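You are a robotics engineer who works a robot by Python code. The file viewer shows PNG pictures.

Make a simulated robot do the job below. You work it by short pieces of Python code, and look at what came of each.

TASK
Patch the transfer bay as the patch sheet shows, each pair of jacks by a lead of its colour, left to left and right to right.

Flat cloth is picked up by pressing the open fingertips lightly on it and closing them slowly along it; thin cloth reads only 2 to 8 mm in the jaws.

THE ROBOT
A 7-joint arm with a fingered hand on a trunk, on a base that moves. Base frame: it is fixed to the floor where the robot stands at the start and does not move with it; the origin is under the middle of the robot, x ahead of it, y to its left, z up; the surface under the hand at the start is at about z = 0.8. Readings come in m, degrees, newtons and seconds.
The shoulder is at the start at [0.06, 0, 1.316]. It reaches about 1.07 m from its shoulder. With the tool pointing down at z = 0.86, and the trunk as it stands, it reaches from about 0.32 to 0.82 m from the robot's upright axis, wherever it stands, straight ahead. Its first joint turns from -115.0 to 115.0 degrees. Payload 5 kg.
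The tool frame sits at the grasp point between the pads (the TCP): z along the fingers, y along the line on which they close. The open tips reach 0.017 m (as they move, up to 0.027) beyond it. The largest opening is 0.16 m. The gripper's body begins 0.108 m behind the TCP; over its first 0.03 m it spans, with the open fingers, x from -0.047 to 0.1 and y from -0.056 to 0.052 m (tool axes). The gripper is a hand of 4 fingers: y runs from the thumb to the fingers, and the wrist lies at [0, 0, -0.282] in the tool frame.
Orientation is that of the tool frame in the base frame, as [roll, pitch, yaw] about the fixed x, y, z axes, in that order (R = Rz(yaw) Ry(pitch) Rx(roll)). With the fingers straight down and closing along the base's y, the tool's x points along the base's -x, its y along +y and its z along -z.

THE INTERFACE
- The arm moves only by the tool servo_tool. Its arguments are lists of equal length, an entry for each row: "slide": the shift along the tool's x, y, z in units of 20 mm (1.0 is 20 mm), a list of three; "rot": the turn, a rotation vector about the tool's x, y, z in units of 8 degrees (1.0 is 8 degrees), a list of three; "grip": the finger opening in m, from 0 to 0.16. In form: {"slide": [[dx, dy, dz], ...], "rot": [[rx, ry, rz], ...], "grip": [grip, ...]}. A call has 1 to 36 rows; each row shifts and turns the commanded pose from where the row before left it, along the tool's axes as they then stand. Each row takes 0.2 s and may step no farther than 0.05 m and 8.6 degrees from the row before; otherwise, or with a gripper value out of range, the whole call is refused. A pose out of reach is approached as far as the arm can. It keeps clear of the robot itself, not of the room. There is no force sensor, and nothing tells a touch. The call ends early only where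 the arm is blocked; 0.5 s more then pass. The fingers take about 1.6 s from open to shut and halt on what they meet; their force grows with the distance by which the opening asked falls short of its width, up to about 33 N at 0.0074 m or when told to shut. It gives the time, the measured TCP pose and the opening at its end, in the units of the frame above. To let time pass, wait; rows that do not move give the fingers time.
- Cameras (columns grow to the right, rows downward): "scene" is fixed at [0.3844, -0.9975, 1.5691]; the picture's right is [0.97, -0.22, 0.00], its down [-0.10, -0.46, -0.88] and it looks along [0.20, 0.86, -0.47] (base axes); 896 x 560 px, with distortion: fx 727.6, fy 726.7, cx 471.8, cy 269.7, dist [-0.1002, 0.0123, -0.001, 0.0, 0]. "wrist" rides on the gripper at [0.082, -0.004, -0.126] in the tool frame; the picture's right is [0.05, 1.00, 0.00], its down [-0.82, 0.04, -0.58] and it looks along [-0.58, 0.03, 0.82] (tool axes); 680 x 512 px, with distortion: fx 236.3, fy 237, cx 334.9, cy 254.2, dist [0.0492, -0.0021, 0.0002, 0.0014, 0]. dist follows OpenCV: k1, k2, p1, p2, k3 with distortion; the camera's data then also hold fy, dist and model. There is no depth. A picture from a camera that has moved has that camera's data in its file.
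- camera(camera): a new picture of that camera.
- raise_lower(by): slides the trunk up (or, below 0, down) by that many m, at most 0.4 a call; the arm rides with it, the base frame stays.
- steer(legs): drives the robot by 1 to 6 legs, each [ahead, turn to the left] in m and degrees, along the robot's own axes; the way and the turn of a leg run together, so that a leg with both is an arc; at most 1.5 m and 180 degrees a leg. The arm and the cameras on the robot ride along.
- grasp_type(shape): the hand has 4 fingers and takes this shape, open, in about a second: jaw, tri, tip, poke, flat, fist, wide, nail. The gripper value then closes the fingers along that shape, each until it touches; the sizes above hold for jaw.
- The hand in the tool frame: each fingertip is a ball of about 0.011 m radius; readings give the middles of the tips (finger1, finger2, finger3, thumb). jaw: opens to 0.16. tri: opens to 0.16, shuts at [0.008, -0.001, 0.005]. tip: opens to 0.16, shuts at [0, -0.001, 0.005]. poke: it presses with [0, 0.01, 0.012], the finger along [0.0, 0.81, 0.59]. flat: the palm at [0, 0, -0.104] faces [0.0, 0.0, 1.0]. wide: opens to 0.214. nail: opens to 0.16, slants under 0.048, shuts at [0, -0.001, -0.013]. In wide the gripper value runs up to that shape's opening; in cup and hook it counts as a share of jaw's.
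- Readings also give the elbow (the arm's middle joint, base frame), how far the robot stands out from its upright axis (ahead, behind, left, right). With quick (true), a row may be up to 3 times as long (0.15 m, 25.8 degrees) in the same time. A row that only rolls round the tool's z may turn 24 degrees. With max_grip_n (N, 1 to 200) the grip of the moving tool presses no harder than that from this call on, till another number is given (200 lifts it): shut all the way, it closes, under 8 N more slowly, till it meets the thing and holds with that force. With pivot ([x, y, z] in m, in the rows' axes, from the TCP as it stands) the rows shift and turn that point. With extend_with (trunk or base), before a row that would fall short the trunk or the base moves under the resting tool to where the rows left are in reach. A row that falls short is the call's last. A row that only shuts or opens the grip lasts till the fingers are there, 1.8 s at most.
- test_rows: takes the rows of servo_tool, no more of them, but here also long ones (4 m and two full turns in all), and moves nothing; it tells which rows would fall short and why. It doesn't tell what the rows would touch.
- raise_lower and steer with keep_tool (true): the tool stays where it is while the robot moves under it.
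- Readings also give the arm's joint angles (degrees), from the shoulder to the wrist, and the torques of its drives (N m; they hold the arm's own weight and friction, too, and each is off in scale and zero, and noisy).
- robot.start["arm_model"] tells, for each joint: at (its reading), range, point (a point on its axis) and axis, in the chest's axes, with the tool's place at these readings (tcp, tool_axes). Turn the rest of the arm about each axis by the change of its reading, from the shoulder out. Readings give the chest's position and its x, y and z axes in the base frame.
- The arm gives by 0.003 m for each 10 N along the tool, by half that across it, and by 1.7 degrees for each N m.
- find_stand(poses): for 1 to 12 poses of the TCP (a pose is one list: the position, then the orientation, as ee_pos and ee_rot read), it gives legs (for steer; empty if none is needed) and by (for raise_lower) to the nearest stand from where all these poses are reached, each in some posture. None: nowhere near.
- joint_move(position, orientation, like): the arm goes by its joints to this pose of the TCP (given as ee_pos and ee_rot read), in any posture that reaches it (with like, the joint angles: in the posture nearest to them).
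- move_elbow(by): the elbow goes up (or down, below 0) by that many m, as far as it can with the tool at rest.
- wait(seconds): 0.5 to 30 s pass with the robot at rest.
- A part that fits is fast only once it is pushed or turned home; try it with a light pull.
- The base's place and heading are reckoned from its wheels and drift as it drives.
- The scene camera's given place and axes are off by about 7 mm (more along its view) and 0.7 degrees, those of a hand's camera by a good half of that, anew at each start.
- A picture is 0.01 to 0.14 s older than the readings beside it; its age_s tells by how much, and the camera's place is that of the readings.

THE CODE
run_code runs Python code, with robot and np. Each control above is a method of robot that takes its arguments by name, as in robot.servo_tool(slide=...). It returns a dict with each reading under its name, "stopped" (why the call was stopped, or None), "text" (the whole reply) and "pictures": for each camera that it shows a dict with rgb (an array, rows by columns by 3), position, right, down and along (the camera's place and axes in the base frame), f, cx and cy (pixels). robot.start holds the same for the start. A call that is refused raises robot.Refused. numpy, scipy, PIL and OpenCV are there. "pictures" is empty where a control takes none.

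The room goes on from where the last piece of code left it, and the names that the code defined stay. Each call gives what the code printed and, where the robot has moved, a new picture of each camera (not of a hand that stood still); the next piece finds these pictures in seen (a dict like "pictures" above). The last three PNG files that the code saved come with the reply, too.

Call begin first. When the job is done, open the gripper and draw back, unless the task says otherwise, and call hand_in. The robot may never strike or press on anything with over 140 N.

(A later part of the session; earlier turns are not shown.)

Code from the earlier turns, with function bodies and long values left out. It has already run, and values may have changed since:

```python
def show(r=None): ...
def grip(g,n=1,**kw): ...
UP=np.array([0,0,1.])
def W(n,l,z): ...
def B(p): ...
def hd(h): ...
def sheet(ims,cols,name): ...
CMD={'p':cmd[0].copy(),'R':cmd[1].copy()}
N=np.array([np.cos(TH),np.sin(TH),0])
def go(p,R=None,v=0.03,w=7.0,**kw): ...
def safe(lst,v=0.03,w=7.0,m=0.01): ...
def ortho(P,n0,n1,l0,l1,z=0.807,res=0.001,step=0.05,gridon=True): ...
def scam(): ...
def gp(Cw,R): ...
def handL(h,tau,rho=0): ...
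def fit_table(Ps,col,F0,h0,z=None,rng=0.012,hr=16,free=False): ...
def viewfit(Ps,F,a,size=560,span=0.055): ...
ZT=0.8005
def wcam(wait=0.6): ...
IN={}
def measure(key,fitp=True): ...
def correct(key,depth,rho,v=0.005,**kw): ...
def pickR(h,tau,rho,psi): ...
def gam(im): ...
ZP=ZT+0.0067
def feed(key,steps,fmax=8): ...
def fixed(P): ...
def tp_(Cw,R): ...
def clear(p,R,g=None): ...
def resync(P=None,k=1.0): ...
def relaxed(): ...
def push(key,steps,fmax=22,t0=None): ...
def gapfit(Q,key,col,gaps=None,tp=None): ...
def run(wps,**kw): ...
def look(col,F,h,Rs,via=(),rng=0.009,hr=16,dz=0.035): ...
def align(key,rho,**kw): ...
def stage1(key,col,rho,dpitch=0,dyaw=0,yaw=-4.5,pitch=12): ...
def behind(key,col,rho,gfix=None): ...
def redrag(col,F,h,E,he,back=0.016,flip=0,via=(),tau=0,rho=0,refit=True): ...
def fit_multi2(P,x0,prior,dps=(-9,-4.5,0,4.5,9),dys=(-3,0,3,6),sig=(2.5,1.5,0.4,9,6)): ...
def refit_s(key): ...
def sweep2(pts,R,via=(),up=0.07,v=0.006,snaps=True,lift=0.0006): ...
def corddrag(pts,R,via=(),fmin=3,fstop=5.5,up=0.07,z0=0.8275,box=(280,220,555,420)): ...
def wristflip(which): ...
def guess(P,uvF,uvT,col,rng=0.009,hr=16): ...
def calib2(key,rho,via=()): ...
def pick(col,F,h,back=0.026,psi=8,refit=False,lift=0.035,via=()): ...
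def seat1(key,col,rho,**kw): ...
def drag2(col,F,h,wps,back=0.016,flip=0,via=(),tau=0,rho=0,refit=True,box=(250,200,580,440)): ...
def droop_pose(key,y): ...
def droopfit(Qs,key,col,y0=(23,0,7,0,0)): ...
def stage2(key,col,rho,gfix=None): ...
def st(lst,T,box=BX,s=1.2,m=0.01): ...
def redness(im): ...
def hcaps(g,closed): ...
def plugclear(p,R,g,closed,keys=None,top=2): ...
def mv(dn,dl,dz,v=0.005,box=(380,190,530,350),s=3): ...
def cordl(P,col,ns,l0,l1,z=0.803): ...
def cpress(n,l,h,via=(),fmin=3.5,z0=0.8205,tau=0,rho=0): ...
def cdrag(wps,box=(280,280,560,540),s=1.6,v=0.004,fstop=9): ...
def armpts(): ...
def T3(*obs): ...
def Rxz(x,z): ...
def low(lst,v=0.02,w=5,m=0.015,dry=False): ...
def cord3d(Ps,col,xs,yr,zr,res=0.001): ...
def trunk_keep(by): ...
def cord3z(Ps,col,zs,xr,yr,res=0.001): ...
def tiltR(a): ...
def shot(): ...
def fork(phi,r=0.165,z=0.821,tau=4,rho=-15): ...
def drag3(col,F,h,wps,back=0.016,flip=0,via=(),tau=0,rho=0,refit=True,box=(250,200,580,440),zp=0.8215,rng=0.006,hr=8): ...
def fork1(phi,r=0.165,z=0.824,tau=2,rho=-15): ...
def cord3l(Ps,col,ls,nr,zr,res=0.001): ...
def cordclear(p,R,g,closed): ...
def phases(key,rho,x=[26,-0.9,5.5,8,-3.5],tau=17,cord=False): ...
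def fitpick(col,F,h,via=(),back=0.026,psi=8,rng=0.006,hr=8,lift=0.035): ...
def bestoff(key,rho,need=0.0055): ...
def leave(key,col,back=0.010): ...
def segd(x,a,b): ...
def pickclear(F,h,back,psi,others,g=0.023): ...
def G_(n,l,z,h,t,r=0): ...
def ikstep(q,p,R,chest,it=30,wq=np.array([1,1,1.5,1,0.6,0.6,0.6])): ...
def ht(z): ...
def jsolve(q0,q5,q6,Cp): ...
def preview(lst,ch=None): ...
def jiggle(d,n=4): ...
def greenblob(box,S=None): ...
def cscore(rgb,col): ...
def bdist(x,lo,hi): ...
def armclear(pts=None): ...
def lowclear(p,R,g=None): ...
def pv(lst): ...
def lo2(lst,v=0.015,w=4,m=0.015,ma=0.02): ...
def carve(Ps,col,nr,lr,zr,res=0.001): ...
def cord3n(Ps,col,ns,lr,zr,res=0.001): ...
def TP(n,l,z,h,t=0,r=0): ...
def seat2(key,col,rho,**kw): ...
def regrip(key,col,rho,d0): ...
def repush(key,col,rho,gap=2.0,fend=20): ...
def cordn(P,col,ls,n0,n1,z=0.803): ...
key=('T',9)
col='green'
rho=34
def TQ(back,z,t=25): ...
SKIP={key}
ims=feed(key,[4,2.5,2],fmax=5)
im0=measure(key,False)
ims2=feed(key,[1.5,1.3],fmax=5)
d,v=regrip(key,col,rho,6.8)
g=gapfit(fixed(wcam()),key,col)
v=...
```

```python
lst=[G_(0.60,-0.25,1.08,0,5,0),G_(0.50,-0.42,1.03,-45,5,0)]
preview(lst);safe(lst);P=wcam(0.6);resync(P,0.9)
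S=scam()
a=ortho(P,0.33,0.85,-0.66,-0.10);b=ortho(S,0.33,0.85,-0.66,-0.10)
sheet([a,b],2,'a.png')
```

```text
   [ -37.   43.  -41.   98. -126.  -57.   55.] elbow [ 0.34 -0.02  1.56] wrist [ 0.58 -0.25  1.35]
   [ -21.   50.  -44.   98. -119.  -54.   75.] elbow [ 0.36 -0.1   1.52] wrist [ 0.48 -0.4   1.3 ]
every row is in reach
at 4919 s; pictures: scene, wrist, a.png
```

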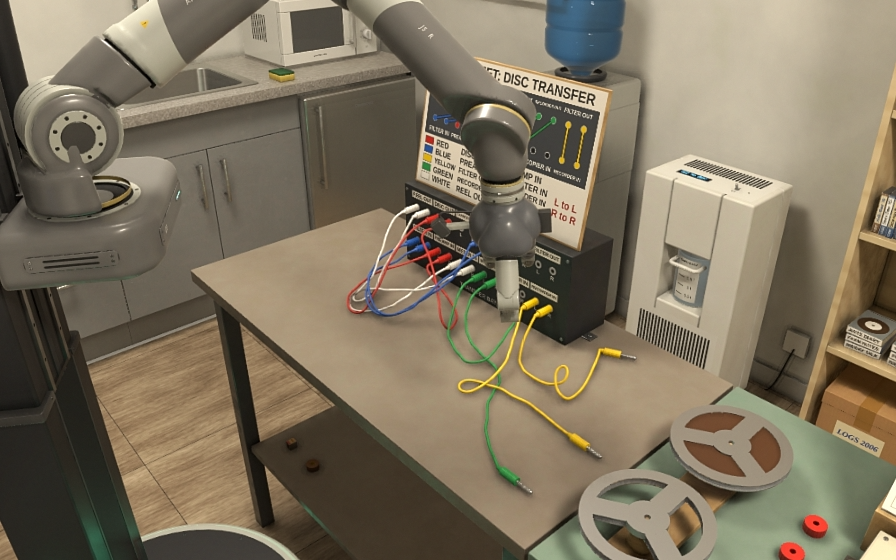

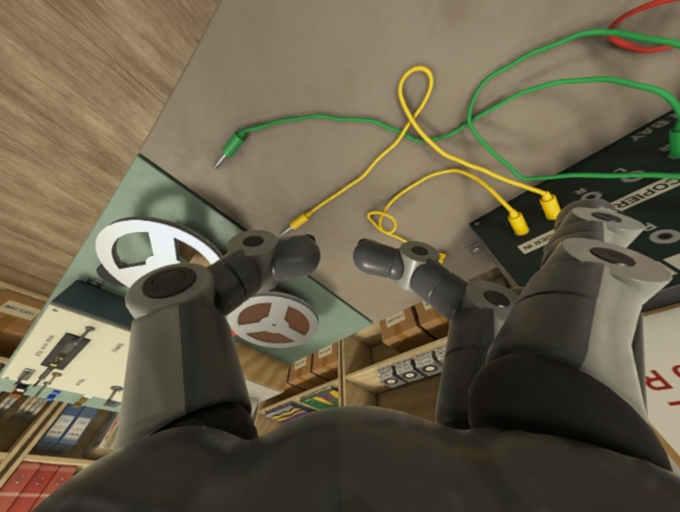

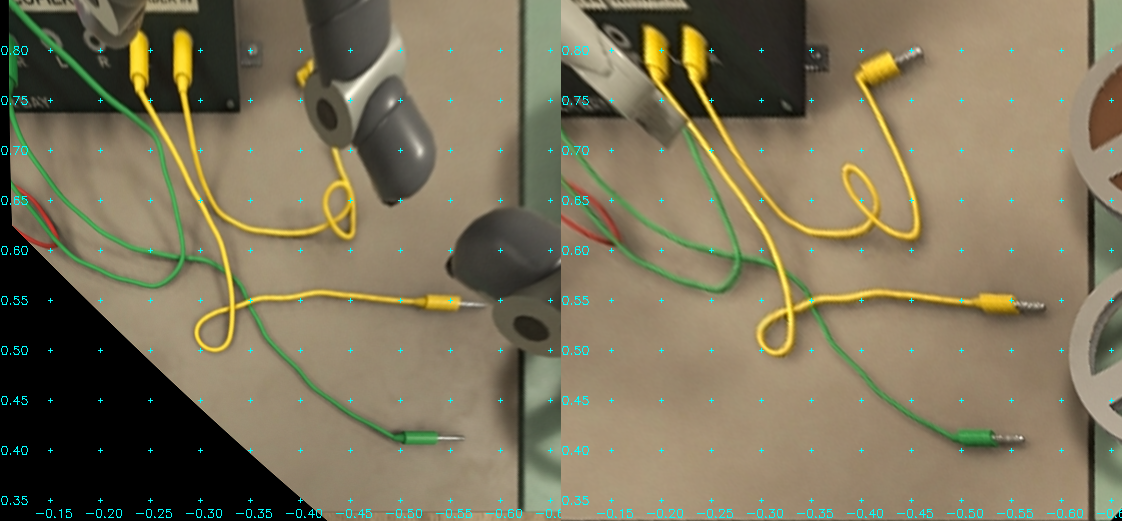

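```python
Fg,hg,c,a=fit_table([P],'green',W(0.412,-0.537,ZP),-90,rng=0.009,hr=16);print(B(Fg),hg,c)
Fy,hy,c,a2=fit_table([P],'yellow',W(0.547,-0.556,ZP),-92,rng=0.009,hr=16);print(B(Fy),hy,c)
sheet(viewfit([P],Fg,a,400)+viewfit([P],Fy,a2,400),2,'v.png')
for psi in (8,0,15):
    pc=pickclear(Fg,hg,0.026,psi,{'y':(Fy,hy)});print(psi,pc[0],[(round(d*1000,1),n) for d,n in pc[1][:3]])
R=pickR(hg,10,1.8,8);Cw=Fg-hd(hg)*0.026;Cw[2]=ZT+0.013
preview([gp(Cw+UP*0.09,R),gp(Cw,R),G_(0.42,-0.48,0.87,-75,8,5),G_(0.38,-0.36,0.92,-40,5,10),G_(0.42,-0.27,0.96,-10,5,20),G_(0.55,-0.235,0.99,5,8,30),G_(0.648,-0.234,0.985,5,8,33)])
```

```text
[ 0.4125 -0.5333  0.8072] -91.01298302709306 -2.083054081542106
[ 0.5473 -0.5553  0.8072] -92.06612141305352 -0.9616026445894935
8 [(-0.0, 's3/y'), (37.3, 's1/y'), (64.1, 's3k/y')] [(0.3, 'th/table'), (0.7, 's1/table'), (0.8, 'fi/table')]
0 [(1.1, 's3/y'), (19.6, 's1/y'), (63.6, 'fi2/y')] [(0.3, 'th/table'), (0.7, 's1/table'), (0.8, 'fi/table')]
15 [(4.2, 's3/y'), (52.9, 's1/y'), (64.5, 's3k/y')] [(0.3, 'th/table'), (0.7, 's1/table'), (0.8, 'fi/table')]
   [-14.  68. -48.  98. -94. -46.  84.] elbow [ 0.4  -0.16  1.42] wrist [ 0.4  -0.46  1.17]
   [-12.  78. -45.  92. -86. -42.  79.] elbow [ 0.41 -0.17  1.35] wrist [ 0.4  -0.46  1.08]
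   [-14.  70. -46. 100. -84. -47.  69.] elbow [ 0.4  -0.16  1.4 ] wrist [ 0.39 -0.45  1.14]
   [-19.  58. -47. 119. -80. -56.  28.] elbow [ 0.38 -0.12  1.48] wrist [ 0.33 -0.38  1.18]
   [-24.  53. -46. 118. -88. -69.  19.] elbow [ 0.37 -0.09  1.51] wrist [ 0.38 -0.36  1.21]
   [-23.  59. -41.  94. -87. -89.  35.] elbow [ 0.39 -0.09  1.47] wrist [ 0.52 -0.37  1.22]
   [-20.  68. -38.  72. -83. -98.  52.] elbow [ 0.41 -0.12  1.41] wrist [ 0.62 -0.38  1.21]
every row is in reach
at 4919 s; pictures: scene, wrist, v.png
```

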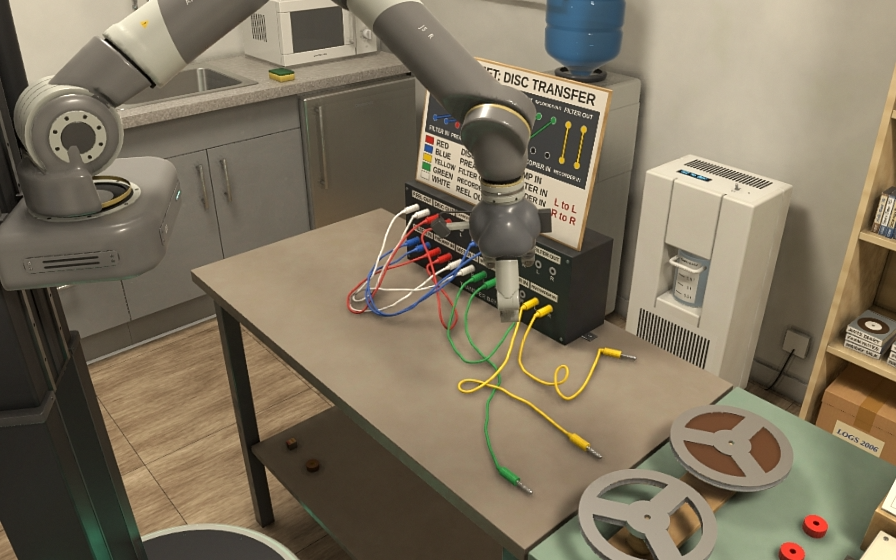

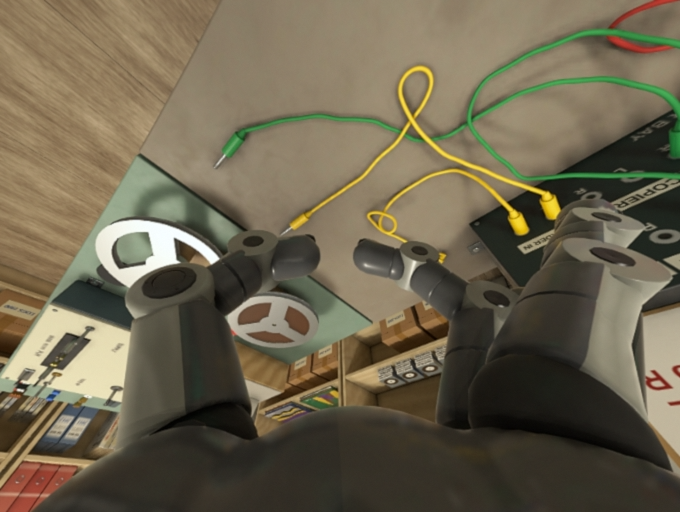

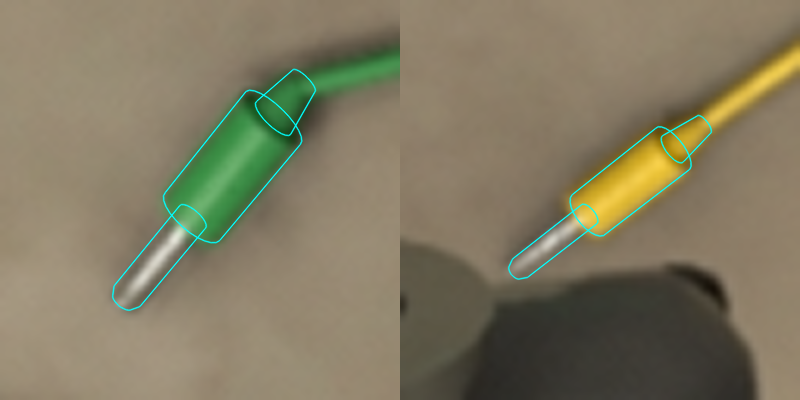

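```python
for r_ in (0,4,6):
    p,R=tp_(W(0.4127,-0.519,0.8165),handL(-91,0,r_))
    print(r_,[(nm,B(p+R@c).round(3).tolist(),r) for nm,c,r in hcaps(0.004,False) if nm in('s1','s3')])
for (n,l,h) in [(0.402,-0.52,-80),(0.405,-0.52,-75),(0.400,-0.525,-90)]:
    pc=pickclear(W(n,l,ZP),h,0.026,8,{'y':(Fy,hy)});print((n,l,h),pc[0])
```

```text
0 [('s1', [0.538, -0.491, 0.836], np.float64(0.011)), ('s1', [0.532, -0.491, 0.841], np.float64(0.01125)), ('s1', [0.526, -0.491, 0.847], np.float64(0.0115)), ('s1', [0.52, -0.491, 0.853], np.float64(0.01175)), ('s1', [0.514, -0.491, 0.858], np.float64(0.012)), ('s1', [0.508, -0.491, 0.864], np.float64(0.01225)), ('s1', [0.501, -0.491, 0.87], np.float64(0.0125)), ('s1', [0.495, -0.49, 0.876], np.float64(0.01275)), ('s1', [0.489, -0.49, 0.882], np.float64(0.013)), ('s3', [0.537, -0.551, 0.836], np.float64(0.011)), ('s3', [0.531, -0.551, 0.841], np.float64(0.01125)), ('s3', [0.525, -0.551, 0.847], np.float64(0.0115)), ('s3', [0.519, -0.551, 0.853], np.float64(0.01175)), ('s3', [0.513, -0.551, 0.858], np.float64(0.012)), ('s3', [0.507, -0.551, 0.864], np.float64(0.01225)), ('s3', [0.5, -0.551, 0.87], np.float64(0.0125)), ('s3', [0.494, -0.55, 0.876], np.float64(0.01275)), ('s3', [0.488, -0.55, 0.882], np.float64(0.013))]
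4 [('s1', [0.537, -0.491, 0.844], np.float64(0.011)), ('s1', [0.53, -0.491, 0.849], np.float64(0.01125)), ('s1', [0.524, -0.491, 0.855], np.float64(0.0115)), ('s1', [0.517, -0.491, 0.86], np.float64(0.01175)), ('s1', [0.511, -0.491, 0.865], np.float64(0.012)), ('s1', [0.504, -0.491, 0.871], np.float64(0.01225)), ('s1', [0.498, -0.49, 0.876], np.float64(0.0125)), ('s1', [0.491, -0.49, 0.881], np.float64(0.01275)), ('s1', [0.484, -0.49, 0.887], np.float64(0.013)), ('s3', [0.536, -0.551, 0.844], np.float64(0.011)), ('s3', [0.529, -0.551, 0.849], np.float64(0.01125)), ('s3', [0.523, -0.551, 0.855], np.float64(0.0115)), ('s3', [0.516, -0.551, 0.86], np.float64(0.01175)), ('s3', [0.509, -0.551, 0.865], np.float64(0.012)), ('s3', [0.503, -0.551, 0.871], np.float64(0.01225)), ('s3', [0.496, -0.55, 0.876], np.float64(0.0125)), ('s3', [0.49, -0.55, 0.881], np.float64(0.01275)), ('s3', [0.483, -0.55, 0.887], np.float64(0.013))]
6 [('s1', [0.536, -0.491, 0.848], np.float64(0.011)), ('s1', [0.529, -0.491, 0.854], np.float64(0.01125)), ('s1', [0.522, -0.491, 0.859], np.float64(0.0115)), ('s1', [0.515, -0.491, 0.864], np.float64(0.01175)), ('s1', [0.509, -0.491, 0.869], np.float64(0.012)), ('s1', [0.502, -0.491, 0.874], np.float64(0.01225)), ('s1', [0.495, -0.49, 0.879], np.float64(0.0125)), ('s1', [0.489, -0.49, 0.884], np.float64(0.01275)), ('s1', [0.482, -0.49, 0.889], np.float64(0.013)), ('s3', [0.534, -0.551, 0.848], np.float64(0.011)), ('s3', [0.528, -0.551, 0.854], np.float64(0.01125)), ('s3', [0.521, -0.551, 0.859], np.float64(0.0115)), ('s3', [0.514, -0.551, 0.864], np.float64(0.01175)), ('s3', [0.508, -0.551, 0.869], np.float64(0.012)), ('s3', [0.501, -0.551, 0.874], np.float64(0.01225)), ('s3', [0.494, -0.55, 0.879], np.float64(0.0125)), ('s3', [0.488, -0.55, 0.884], np.float64(0.01275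)), ('s3', [0.481, -0.55, 0.889], np.float64(0.013))]
(0.402, -0.52, -80) [(25.5, 's3/y'), (79.7, 's1/y'), (80.2, 's3k/y')]
(0.405, -0.52, -75) [(33.8, 's3/y'), (82.1, 's3k/y'), (90.1, 's1/y')]
(0.4, -0.525, -90) [(11.5, 's3/y'), (52.1, 's1/y'), (74.5, 's3k/y')]
at 4919 s; pictures: none, as the robot has not moved
```

```python
F,h=drag3('green',Fg,hg,[(0.404,-0.503,-78)],back=0.014,flip=0,box=(400,330,675,530),rng=0.003,zp=0.8225)
pc=pickclear(F,h,0.026,8,{'y':(Fy,hy)});print(pc[0])
```

```text
look [ 0.413  -0.5343  0.8072] -90.6 -1.38
press [-0.8 -0.1  1.7] 0.8244 0.0045
press [-1.1 -0.1  2.1] 0.8243 0.005
press [-1.2  0.2  3.6] 0.8214 0.0052
after [ 0.4055 -0.5148  0.8072] -78.9 -1.38
[(29.7, 's3/y'), (80.1, 's3k/y'), (85.6, 's1/y')]
at 4946 s; pictures: scene, wrist, o.png, v.png
```

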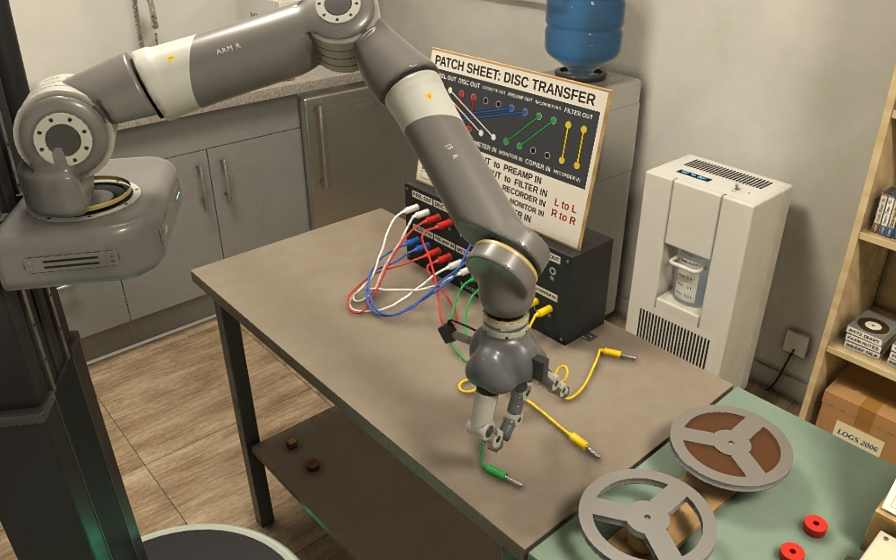

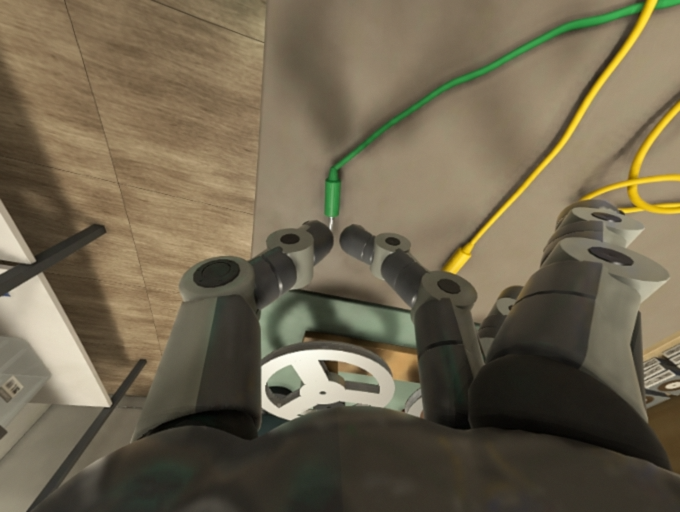

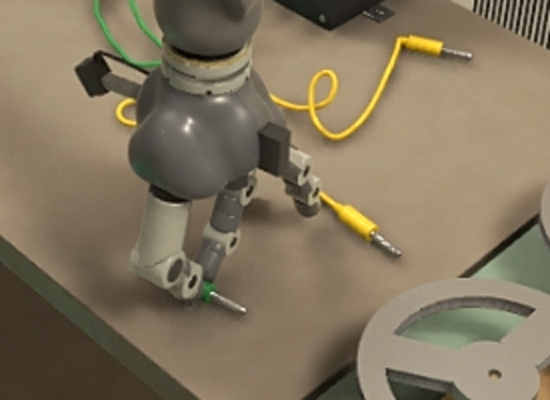

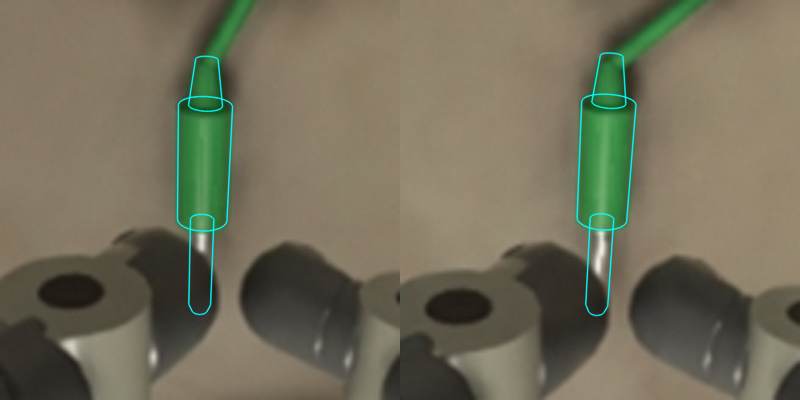

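```python
key=('T',10);col='green';rho=34
v=fitpick(col,F,h,back=0.0265,psi=8,rng=0.004)
sheet(v,min(4,len(v)),'v.png');show();print(IN['x'])
```

```text
fit [ 0.4064 -0.5152  0.8072] -78.9 -1.26
fit [ 0.4064 -0.5152  0.8072] -78.9 0 shift [0. 0. 0.] off [-0.177   0.681  -0.1254] [-9.3, 70.6, -39.8, 99.6, -86.4, -38.1, 58.9]
  z 0.8149 cmd 0.8145 f [ 0.3 -0.2 -0.6]
  z 0.8141 cmd 0.8133 f [ 0.2 -0.1 -1.1]
  z 0.8141 cmd 0.8121 f [ 0.1 -0.5 -0.9]
  z 0.8138 cmd 0.8109 f [ 0.5 -0.2  0.1]
  z 0.8124 cmd 0.8097 f [ 0.3 -0.1  1.6]
  z 0.812 cmd 0.8085 f [-0.2  0.3  6. ]
pinch-aim [-0.7 -0.3 -1.5]
  cands [(47.9, 26.5, 10.2), (47.9, 26.6, 10.4), (47.7, 26.4, 10.1)]
width 0.0093 0.006 x [26.51 -0.76  6.14 10.24 -4.76] {0: (6.0, -0.11), 1: (3.0, -0.43), 2: (15.9, 0.17), 3: (11.0, -0.01), 4: (3.0, 0.07), 5: (4.0, 0.11)}
t 4970.6 p [0.594, -0.2255, 0.8315] [177.8, 9.8, 138.3] g 0.006 q [-9.4, 70.0, -40.0, 99.5, -87.6, -38.4, 60.0]
[26.506  -0.76    6.1392 10.2406 -4.7566]
at 4971 s; pictures: scene, wrist, v.png
```

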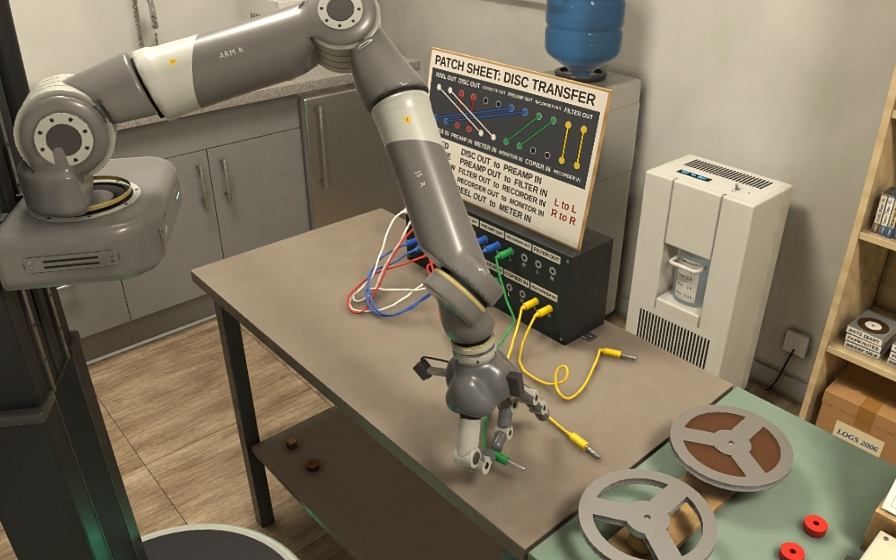

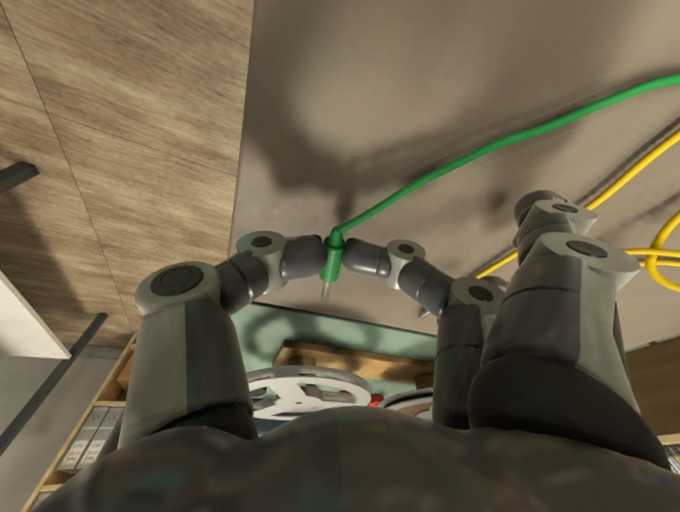

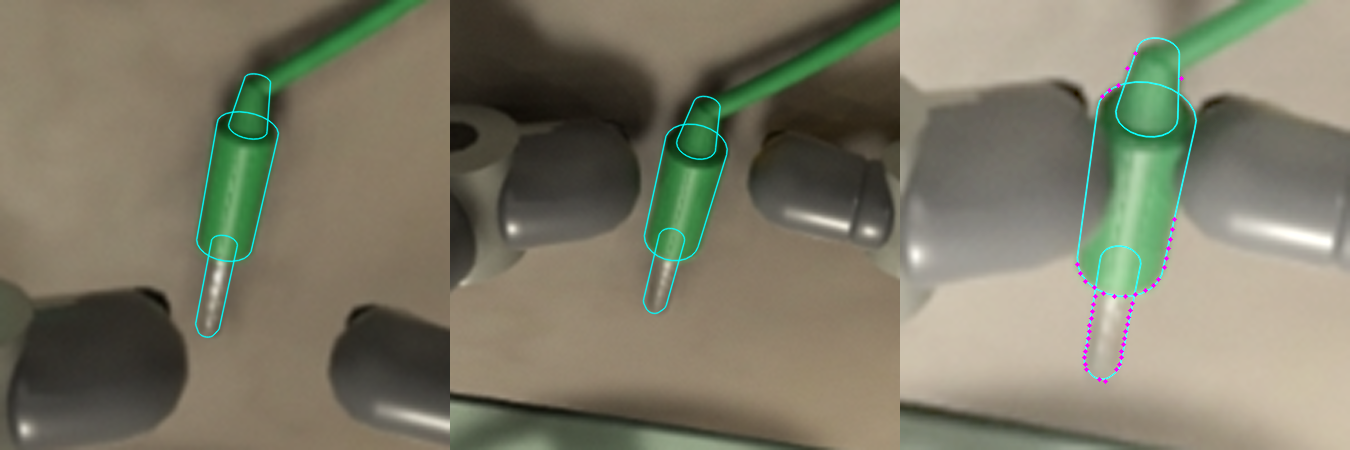

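```python
BX=(400,220,680,500);ims=[]
st([G_(0.395,-0.43,0.875,-75,8,2)],3,BX,1.6)
st([G_(0.39,-0.35,0.92,-75,6,2)],3,BX,1.6)
st([G_(0.42,-0.29,0.99,-72,4,2)],3,BX,1.6)
sheet(ims,3,'v.png')
```

```text
w 0.006 [ 0.395 -0.43   0.875]
w 0.0056 [ 0.39 -0.35  0.92]
w 0.0056 [ 0.42 -0.29  0.99]
at 4981 s; pictures: scene, wrist, v.png
```

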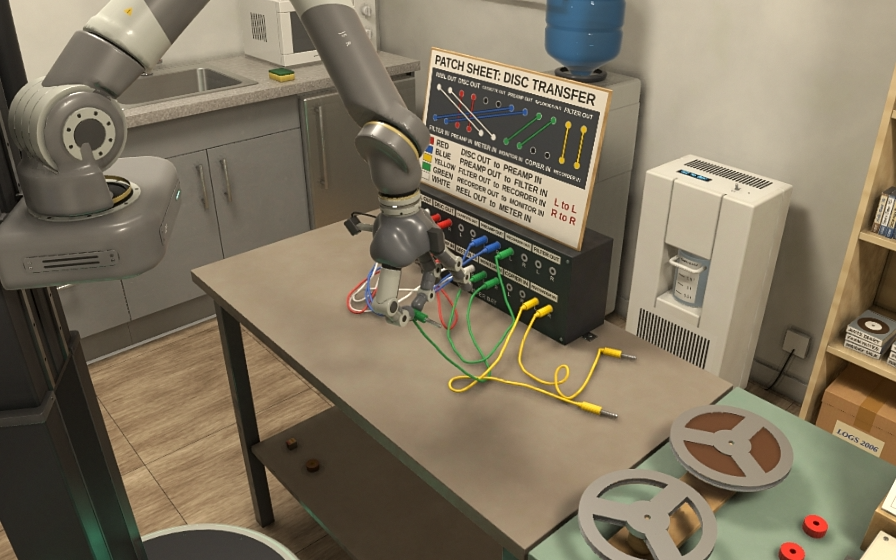

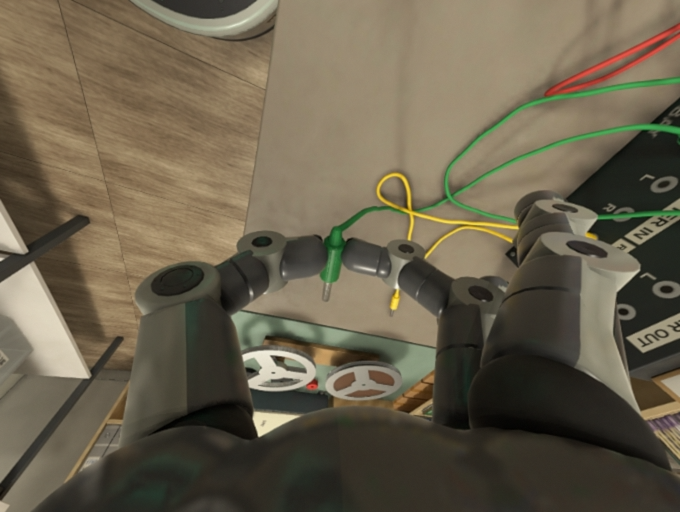

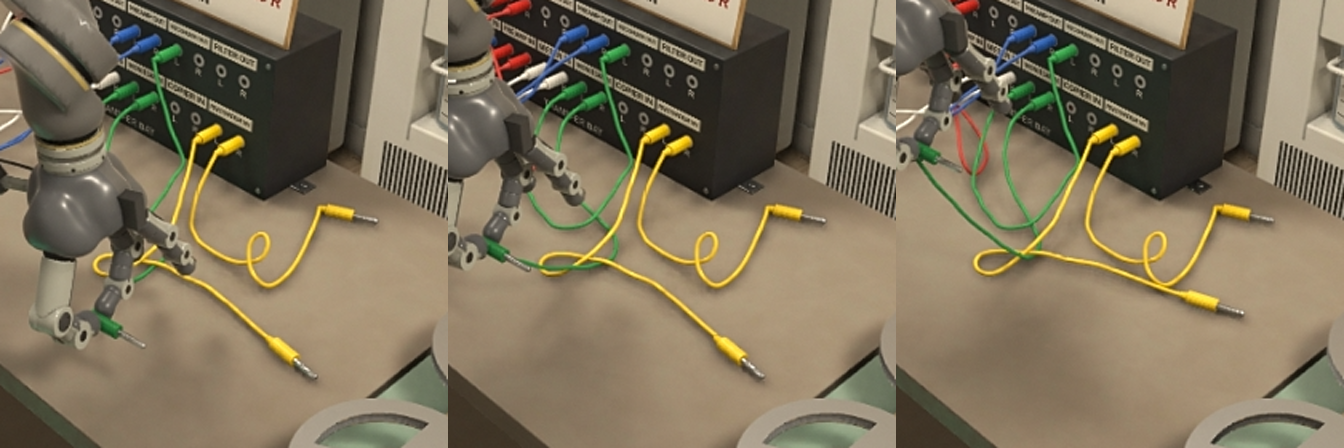

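```python
lst=[G_(0.39,-0.22,0.97,-70,0,2),G_(0.36,-0.15,0.96,-68,-3,2),G_(0.35,-0.08,0.96,-65,-5,2)]
preview(lst)
ims=[]
for q_ in lst[:2]: st([q_],3,(340,200,660,480),1.6)
sheet(ims,3,'v.png')
```

```text
[-43.  44. -48. 132. -98. -40.  79.] elbow [0.34 0.01 1.56] wrist [ 0.38 -0.22  1.24]
   [-49.  42. -45. 140. -92. -38.  75.] elbow [0.33 0.04 1.57] wrist [ 0.36 -0.17  1.23]
   [-57.  40. -43. 144. -91. -37.  78.] elbow [0.3  0.07 1.58] wrist [ 0.35 -0.1   1.23]
every row is in reach
w 0.0056 [ 0.39 -0.22  0.97]
w 0.0056 [ 0.36 -0.15  0.96]
at 4987 s; pictures: scene, wrist, v.png
```

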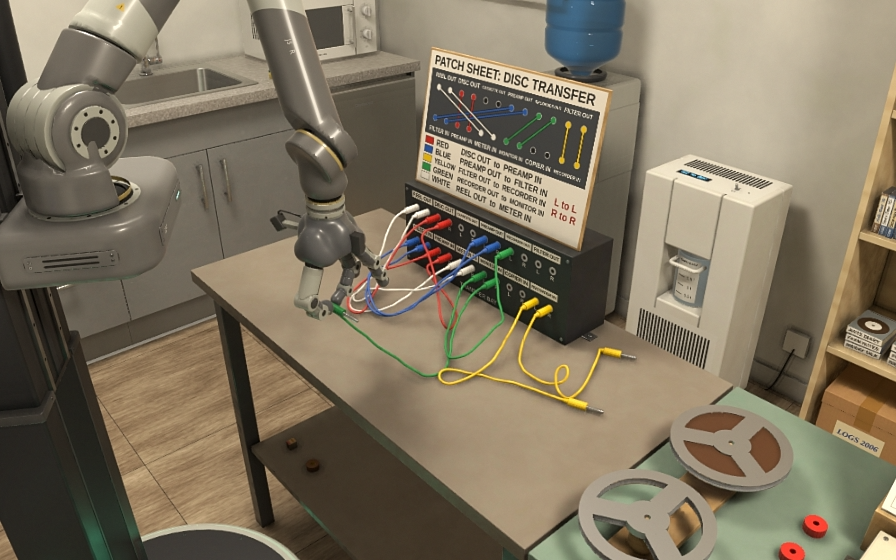

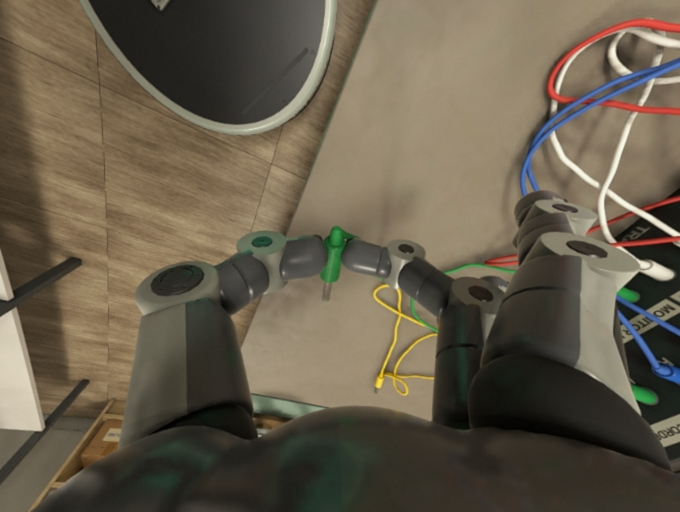

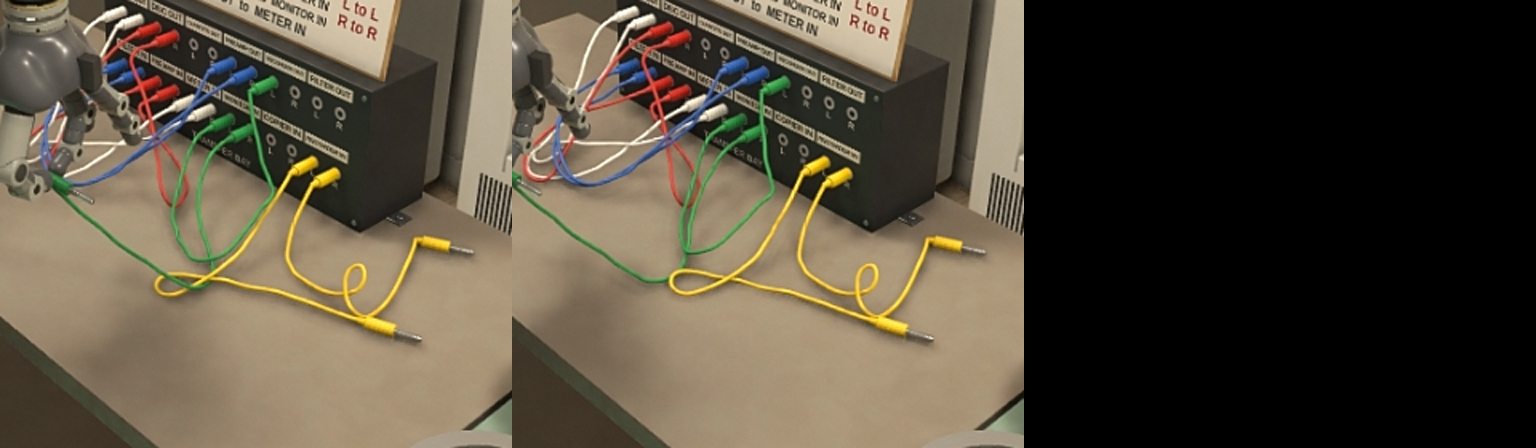

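```python
lst=[G_(0.42,-0.18,1.05,-60,0,2),G_(0.50,-0.21,1.07,-25,2,5),G_(0.57,-0.23,1.05,3,6,18),G_(0.62,-0.236,1.01,5,8,30)]
preview(lst)
ims=[]
for q_ in lst: st([q_],3,(340,170,660,450),1.4)
sheet(ims,4,'v.png')
```

```text
[ -50.   29.  -49.  131. -126.  -41.   99.] elbow [0.26 0.02 1.62] wrist [ 0.41 -0.18  1.32]
   [ -44.   35.  -46.  117. -122.  -52.   68.] elbow [0.29 0.   1.6 ] wrist [ 0.48 -0.23  1.34]
   [ -30.   48.  -41.   98. -104.  -75.   42.] elbow [ 0.36 -0.05  1.54] wrist [ 0.55 -0.31  1.3 ]
   [-21.  61. -37.  81. -89. -92.  47.] elbow [ 0.4  -0.11  1.46] wrist [ 0.59 -0.37  1.24]
every row is in reach
w 0.0056 [ 0.42 -0.18  1.05]
w 0.0048 [ 0.5  -0.21  1.07]
w 0.0049 [ 0.57 -0.23  1.05]
w 0.0049 [ 0.62  -0.236  1.01 ]
at 5001 s; pictures: scene, wrist, v.png
```

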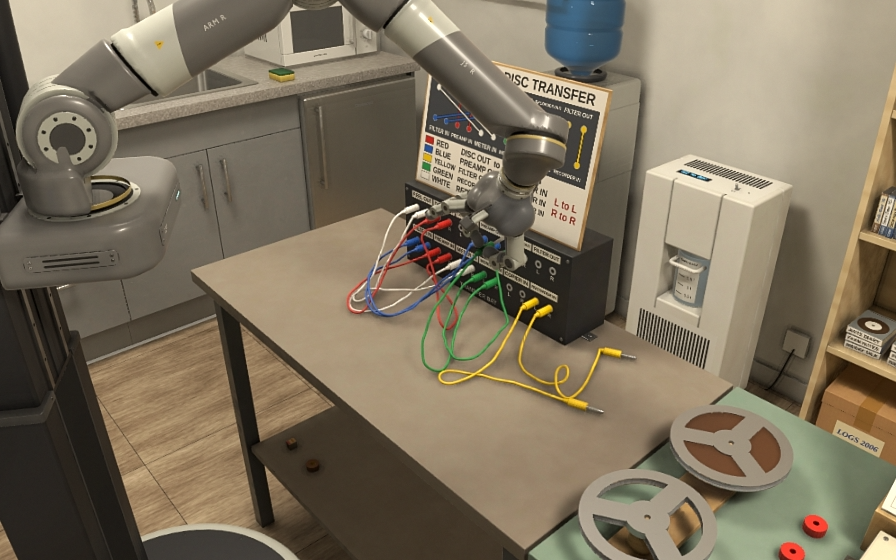

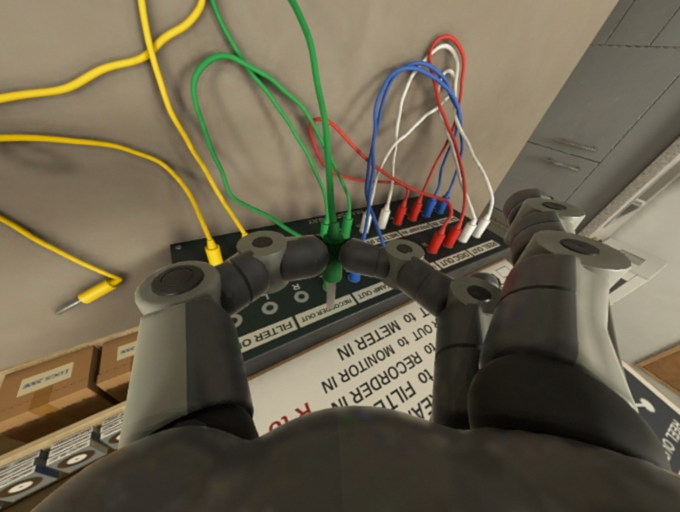

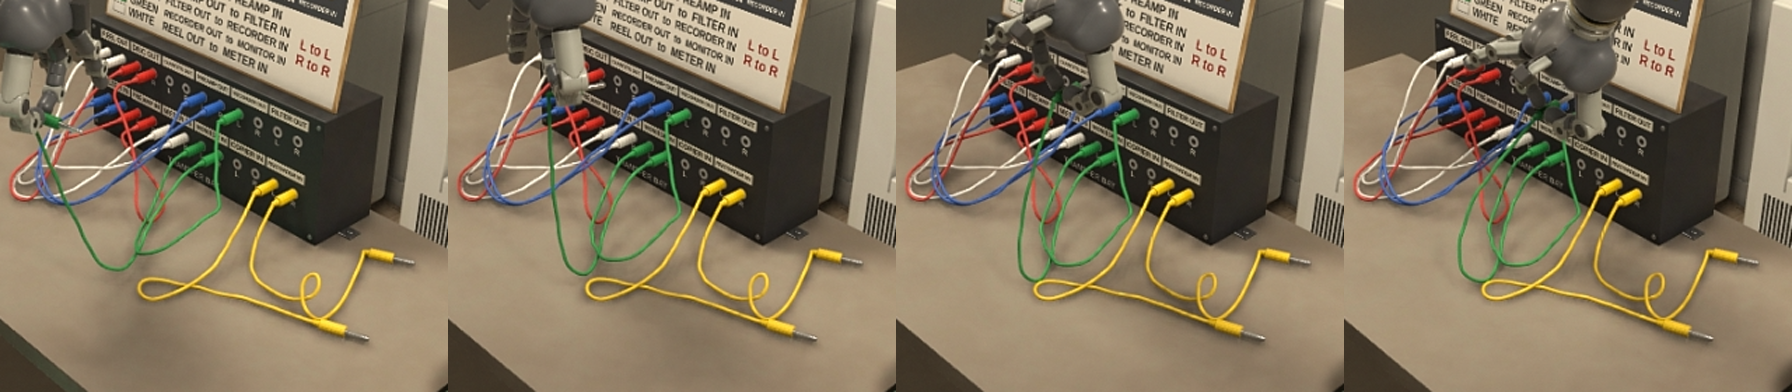

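```python
SKIP.clear();SKIP.add(key)
v=calib2(key,rho,via=[G_(0.648,-0.234,0.985,5,8,33)])
sheet(v,4,'v.png');print(IN['xs'])
```

```text
cands [(47.8, 22.2, -0.2, 0.4), (47.8, 22.2, -0.2, 0.4), (47.6, 22.3, -0.1, 0.5), (47.6, 22.2, -0.2, 0.4), (47.6, 22.3, -0.2, 0.4), (47.5, 22.2, -0.2, 0.4)]
x [22.24 -1.13  6.26 -0.18  0.43] {0: (6.0, -0.11), 1: (6.0, 0.16), 2: (17.3, 0.05), 3: (11.0, -0.01), 4: (2.0, 0.73), 5: (8.7, -0.08)}
  cands [(56.7, 22.3, -0.0, 0.6), (56.6, 22.3, -0.0, 0.6), (56.5, 22.3, -0.0, 0.6), (56.5, 22.3, -0.0, 0.6), (56.3, 22.3, -0.0, 0.6), (56.3, 22.3, -0.0, 0.6)]
x [22.31 -1.28  6.24 -0.03  0.58] {0: (6.0, -0.28), 1: (6.0, 0.07), 2: (22.0, 0.09), 3: (11.0, 0.15), 4: (2.0, 0.37), 5: (9.0, -0.04)}
tip diff 0.1 w 0.0049
[array([22.24  , -1.1283,  6.2643, -0.1769,  0.4273]), array([22.3117, -1.281 ,  6.2399, -0.0275,  0.5803])]
at 5010 s; pictures: scene, wrist, v.png
```

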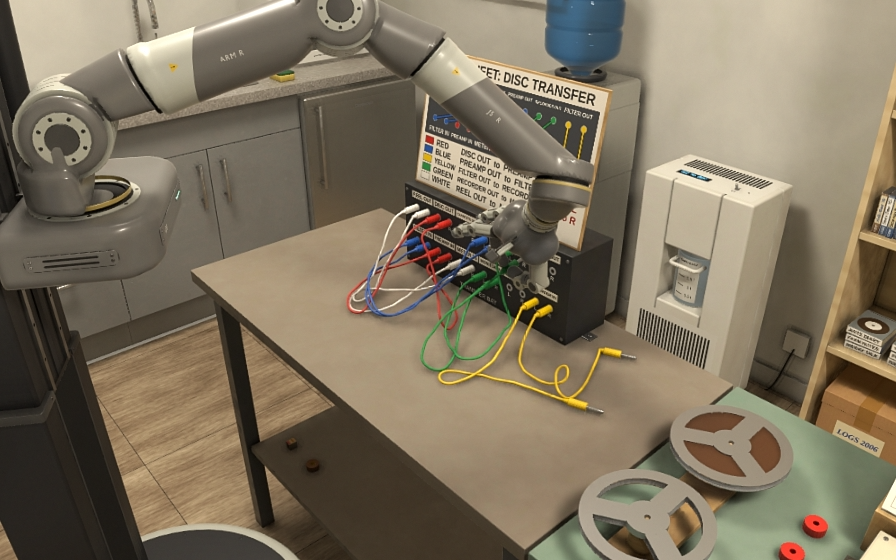

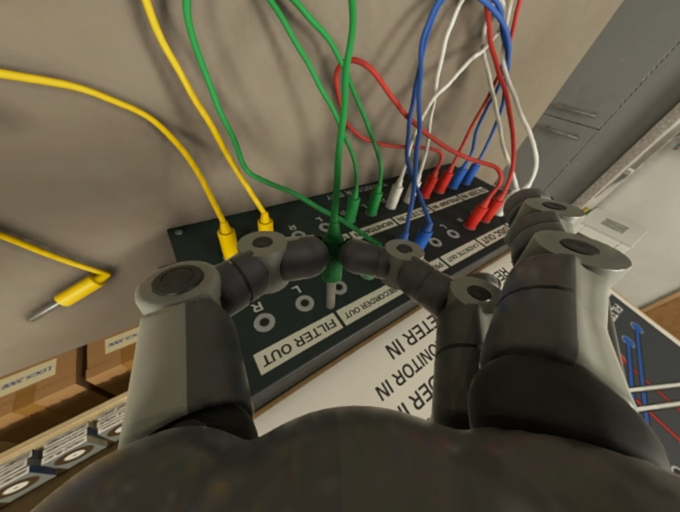

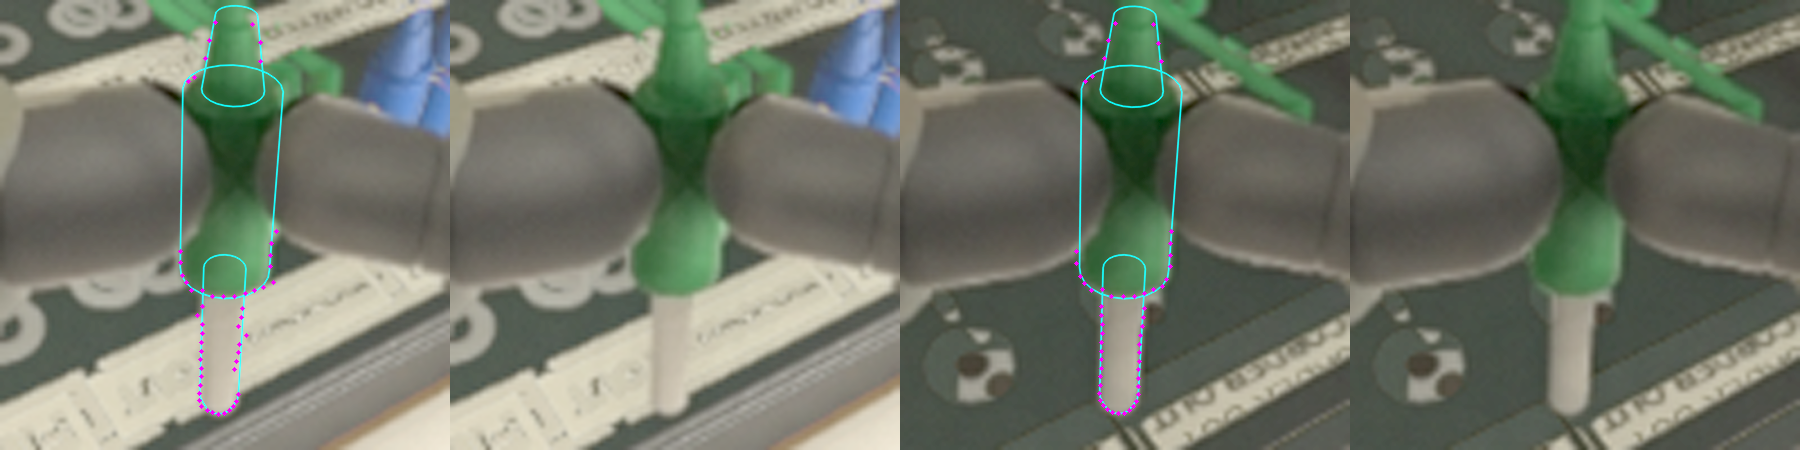

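```python
dp,dy=bestoff(key,rho)
v=align(key,rho,dpitch=dp,dyaw=dy);sheet([gam(i) for i in v],len(v),'v.png');print(IN['e'],[(round(c*1000,1),n) for c,n in clear(IN['p'],IN['R'])[:3]])
```

```text
offsets (np.float64(0.0), np.float64(1.0), 6.0)
  rings T5 T6 T11  corr [-0.5   1.07 -0.58] rms 0.1
  x [22.28 -1.2   6.25 -0.1   0.5 ] tip-hole [-13.45   2.15   0.66] axis deg [1.  0.4] 
  rings T5 T6 T11  corr [-0.31  0.79 -0.47] rms 0.02
  x [22.28 -1.2   6.25 -0.1   0.5 ] tip-hole [-2.15 -0.85  0.85] axis deg [1.1 0. ] 
  rings T5 T6 T11  corr [-0.3   1.02 -0.51] rms 0.03
  x [22.28 -1.2   6.25 -0.1   0.5 ] tip-hole [-2.84 -0.2  -1.26] axis deg [ 1.1 -0.3] 
  rings T5 T6 T11  corr [-0.59  0.92 -0.85] rms 0.04
  x [22.28 -1.2   6.25 -0.1   0.5 ] tip-hole [-3.52  0.55  0.01] axis deg [1. 0.] 
[-3.5193  0.5533  0.0088] [(15.5, 's3/bay'), (15.9, 'wr/sheet'), (24.2, 'box/sheet')]
at 5018 s; pictures: scene, wrist, v.png
```

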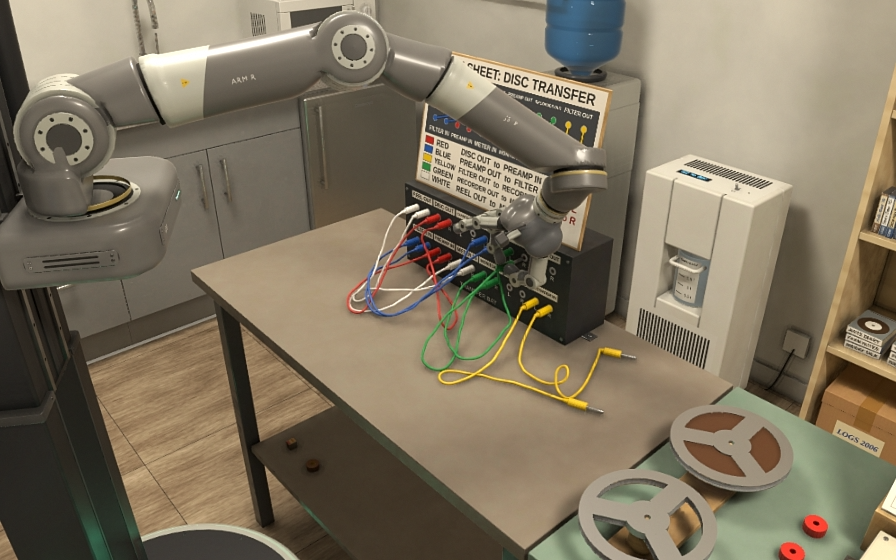

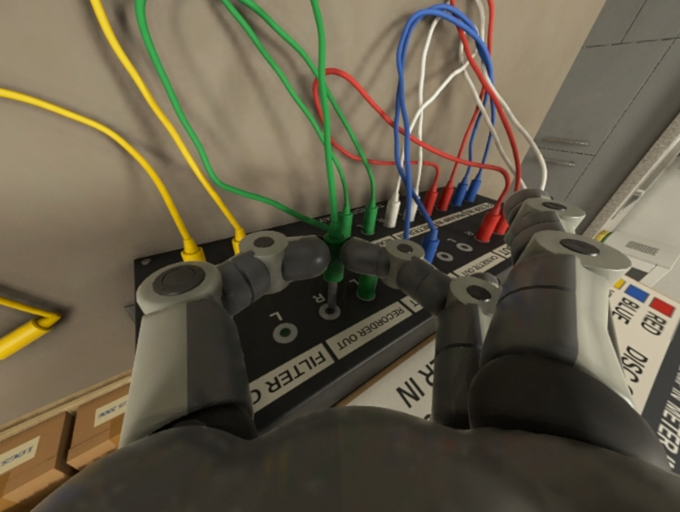

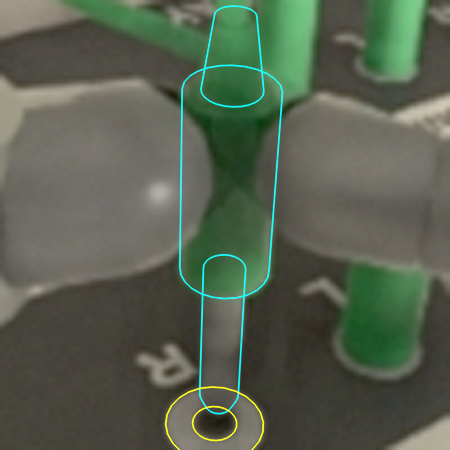

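```python
ims=feed(key,[4.5,3,2],fmax=5)
x,d=refit_s(key);sheet([gam(i) for i in ims],len(ims),'v.png')
```

```text
rings T5 T6 T11  corr [-0.16  0.25 -0.64] rms 0.04
  x [22.28 -1.2   6.25 -0.1   0.5 ] tip-hole [0.72 1.1  0.25] axis deg [ 1. -0.] 
force [-0.2 -0.   0.3] 0.0 clear [(11.2, 's3/bay'), (11.5, 'wr/sheet')]
  rings T5 T6 T11  corr [-0.22  0.71 -0.25] rms 0.04
  x [22.28 -1.2   6.25 -0.1   0.5 ] tip-hole [ 4.01  0.72 -0.19] axis deg [ 1.1 -0. ] 
force [ 0.   0.3 -0.3] 0.0 clear [(8.0, 's3/bay'), (8.6, 'wr/sheet')]
  rings T5 T6 T11  corr [-1.11  0.82 -0.71] rms 0.02
  x [22.28 -1.2   6.25 -0.1   0.5 ] tip-hole [6.25 0.45 0.28] axis deg [1.1 0. ] 
force [-0.   0.5 -0.7] 0.0 clear [(5.8, 's3/bay'), (6.8, 'wr/sheet')]
refit [14.5 -2.1  5.8 -4.1  1.2] 6.0 depth -1.6
at 5026 s; pictures: scene, wrist, v.png
```

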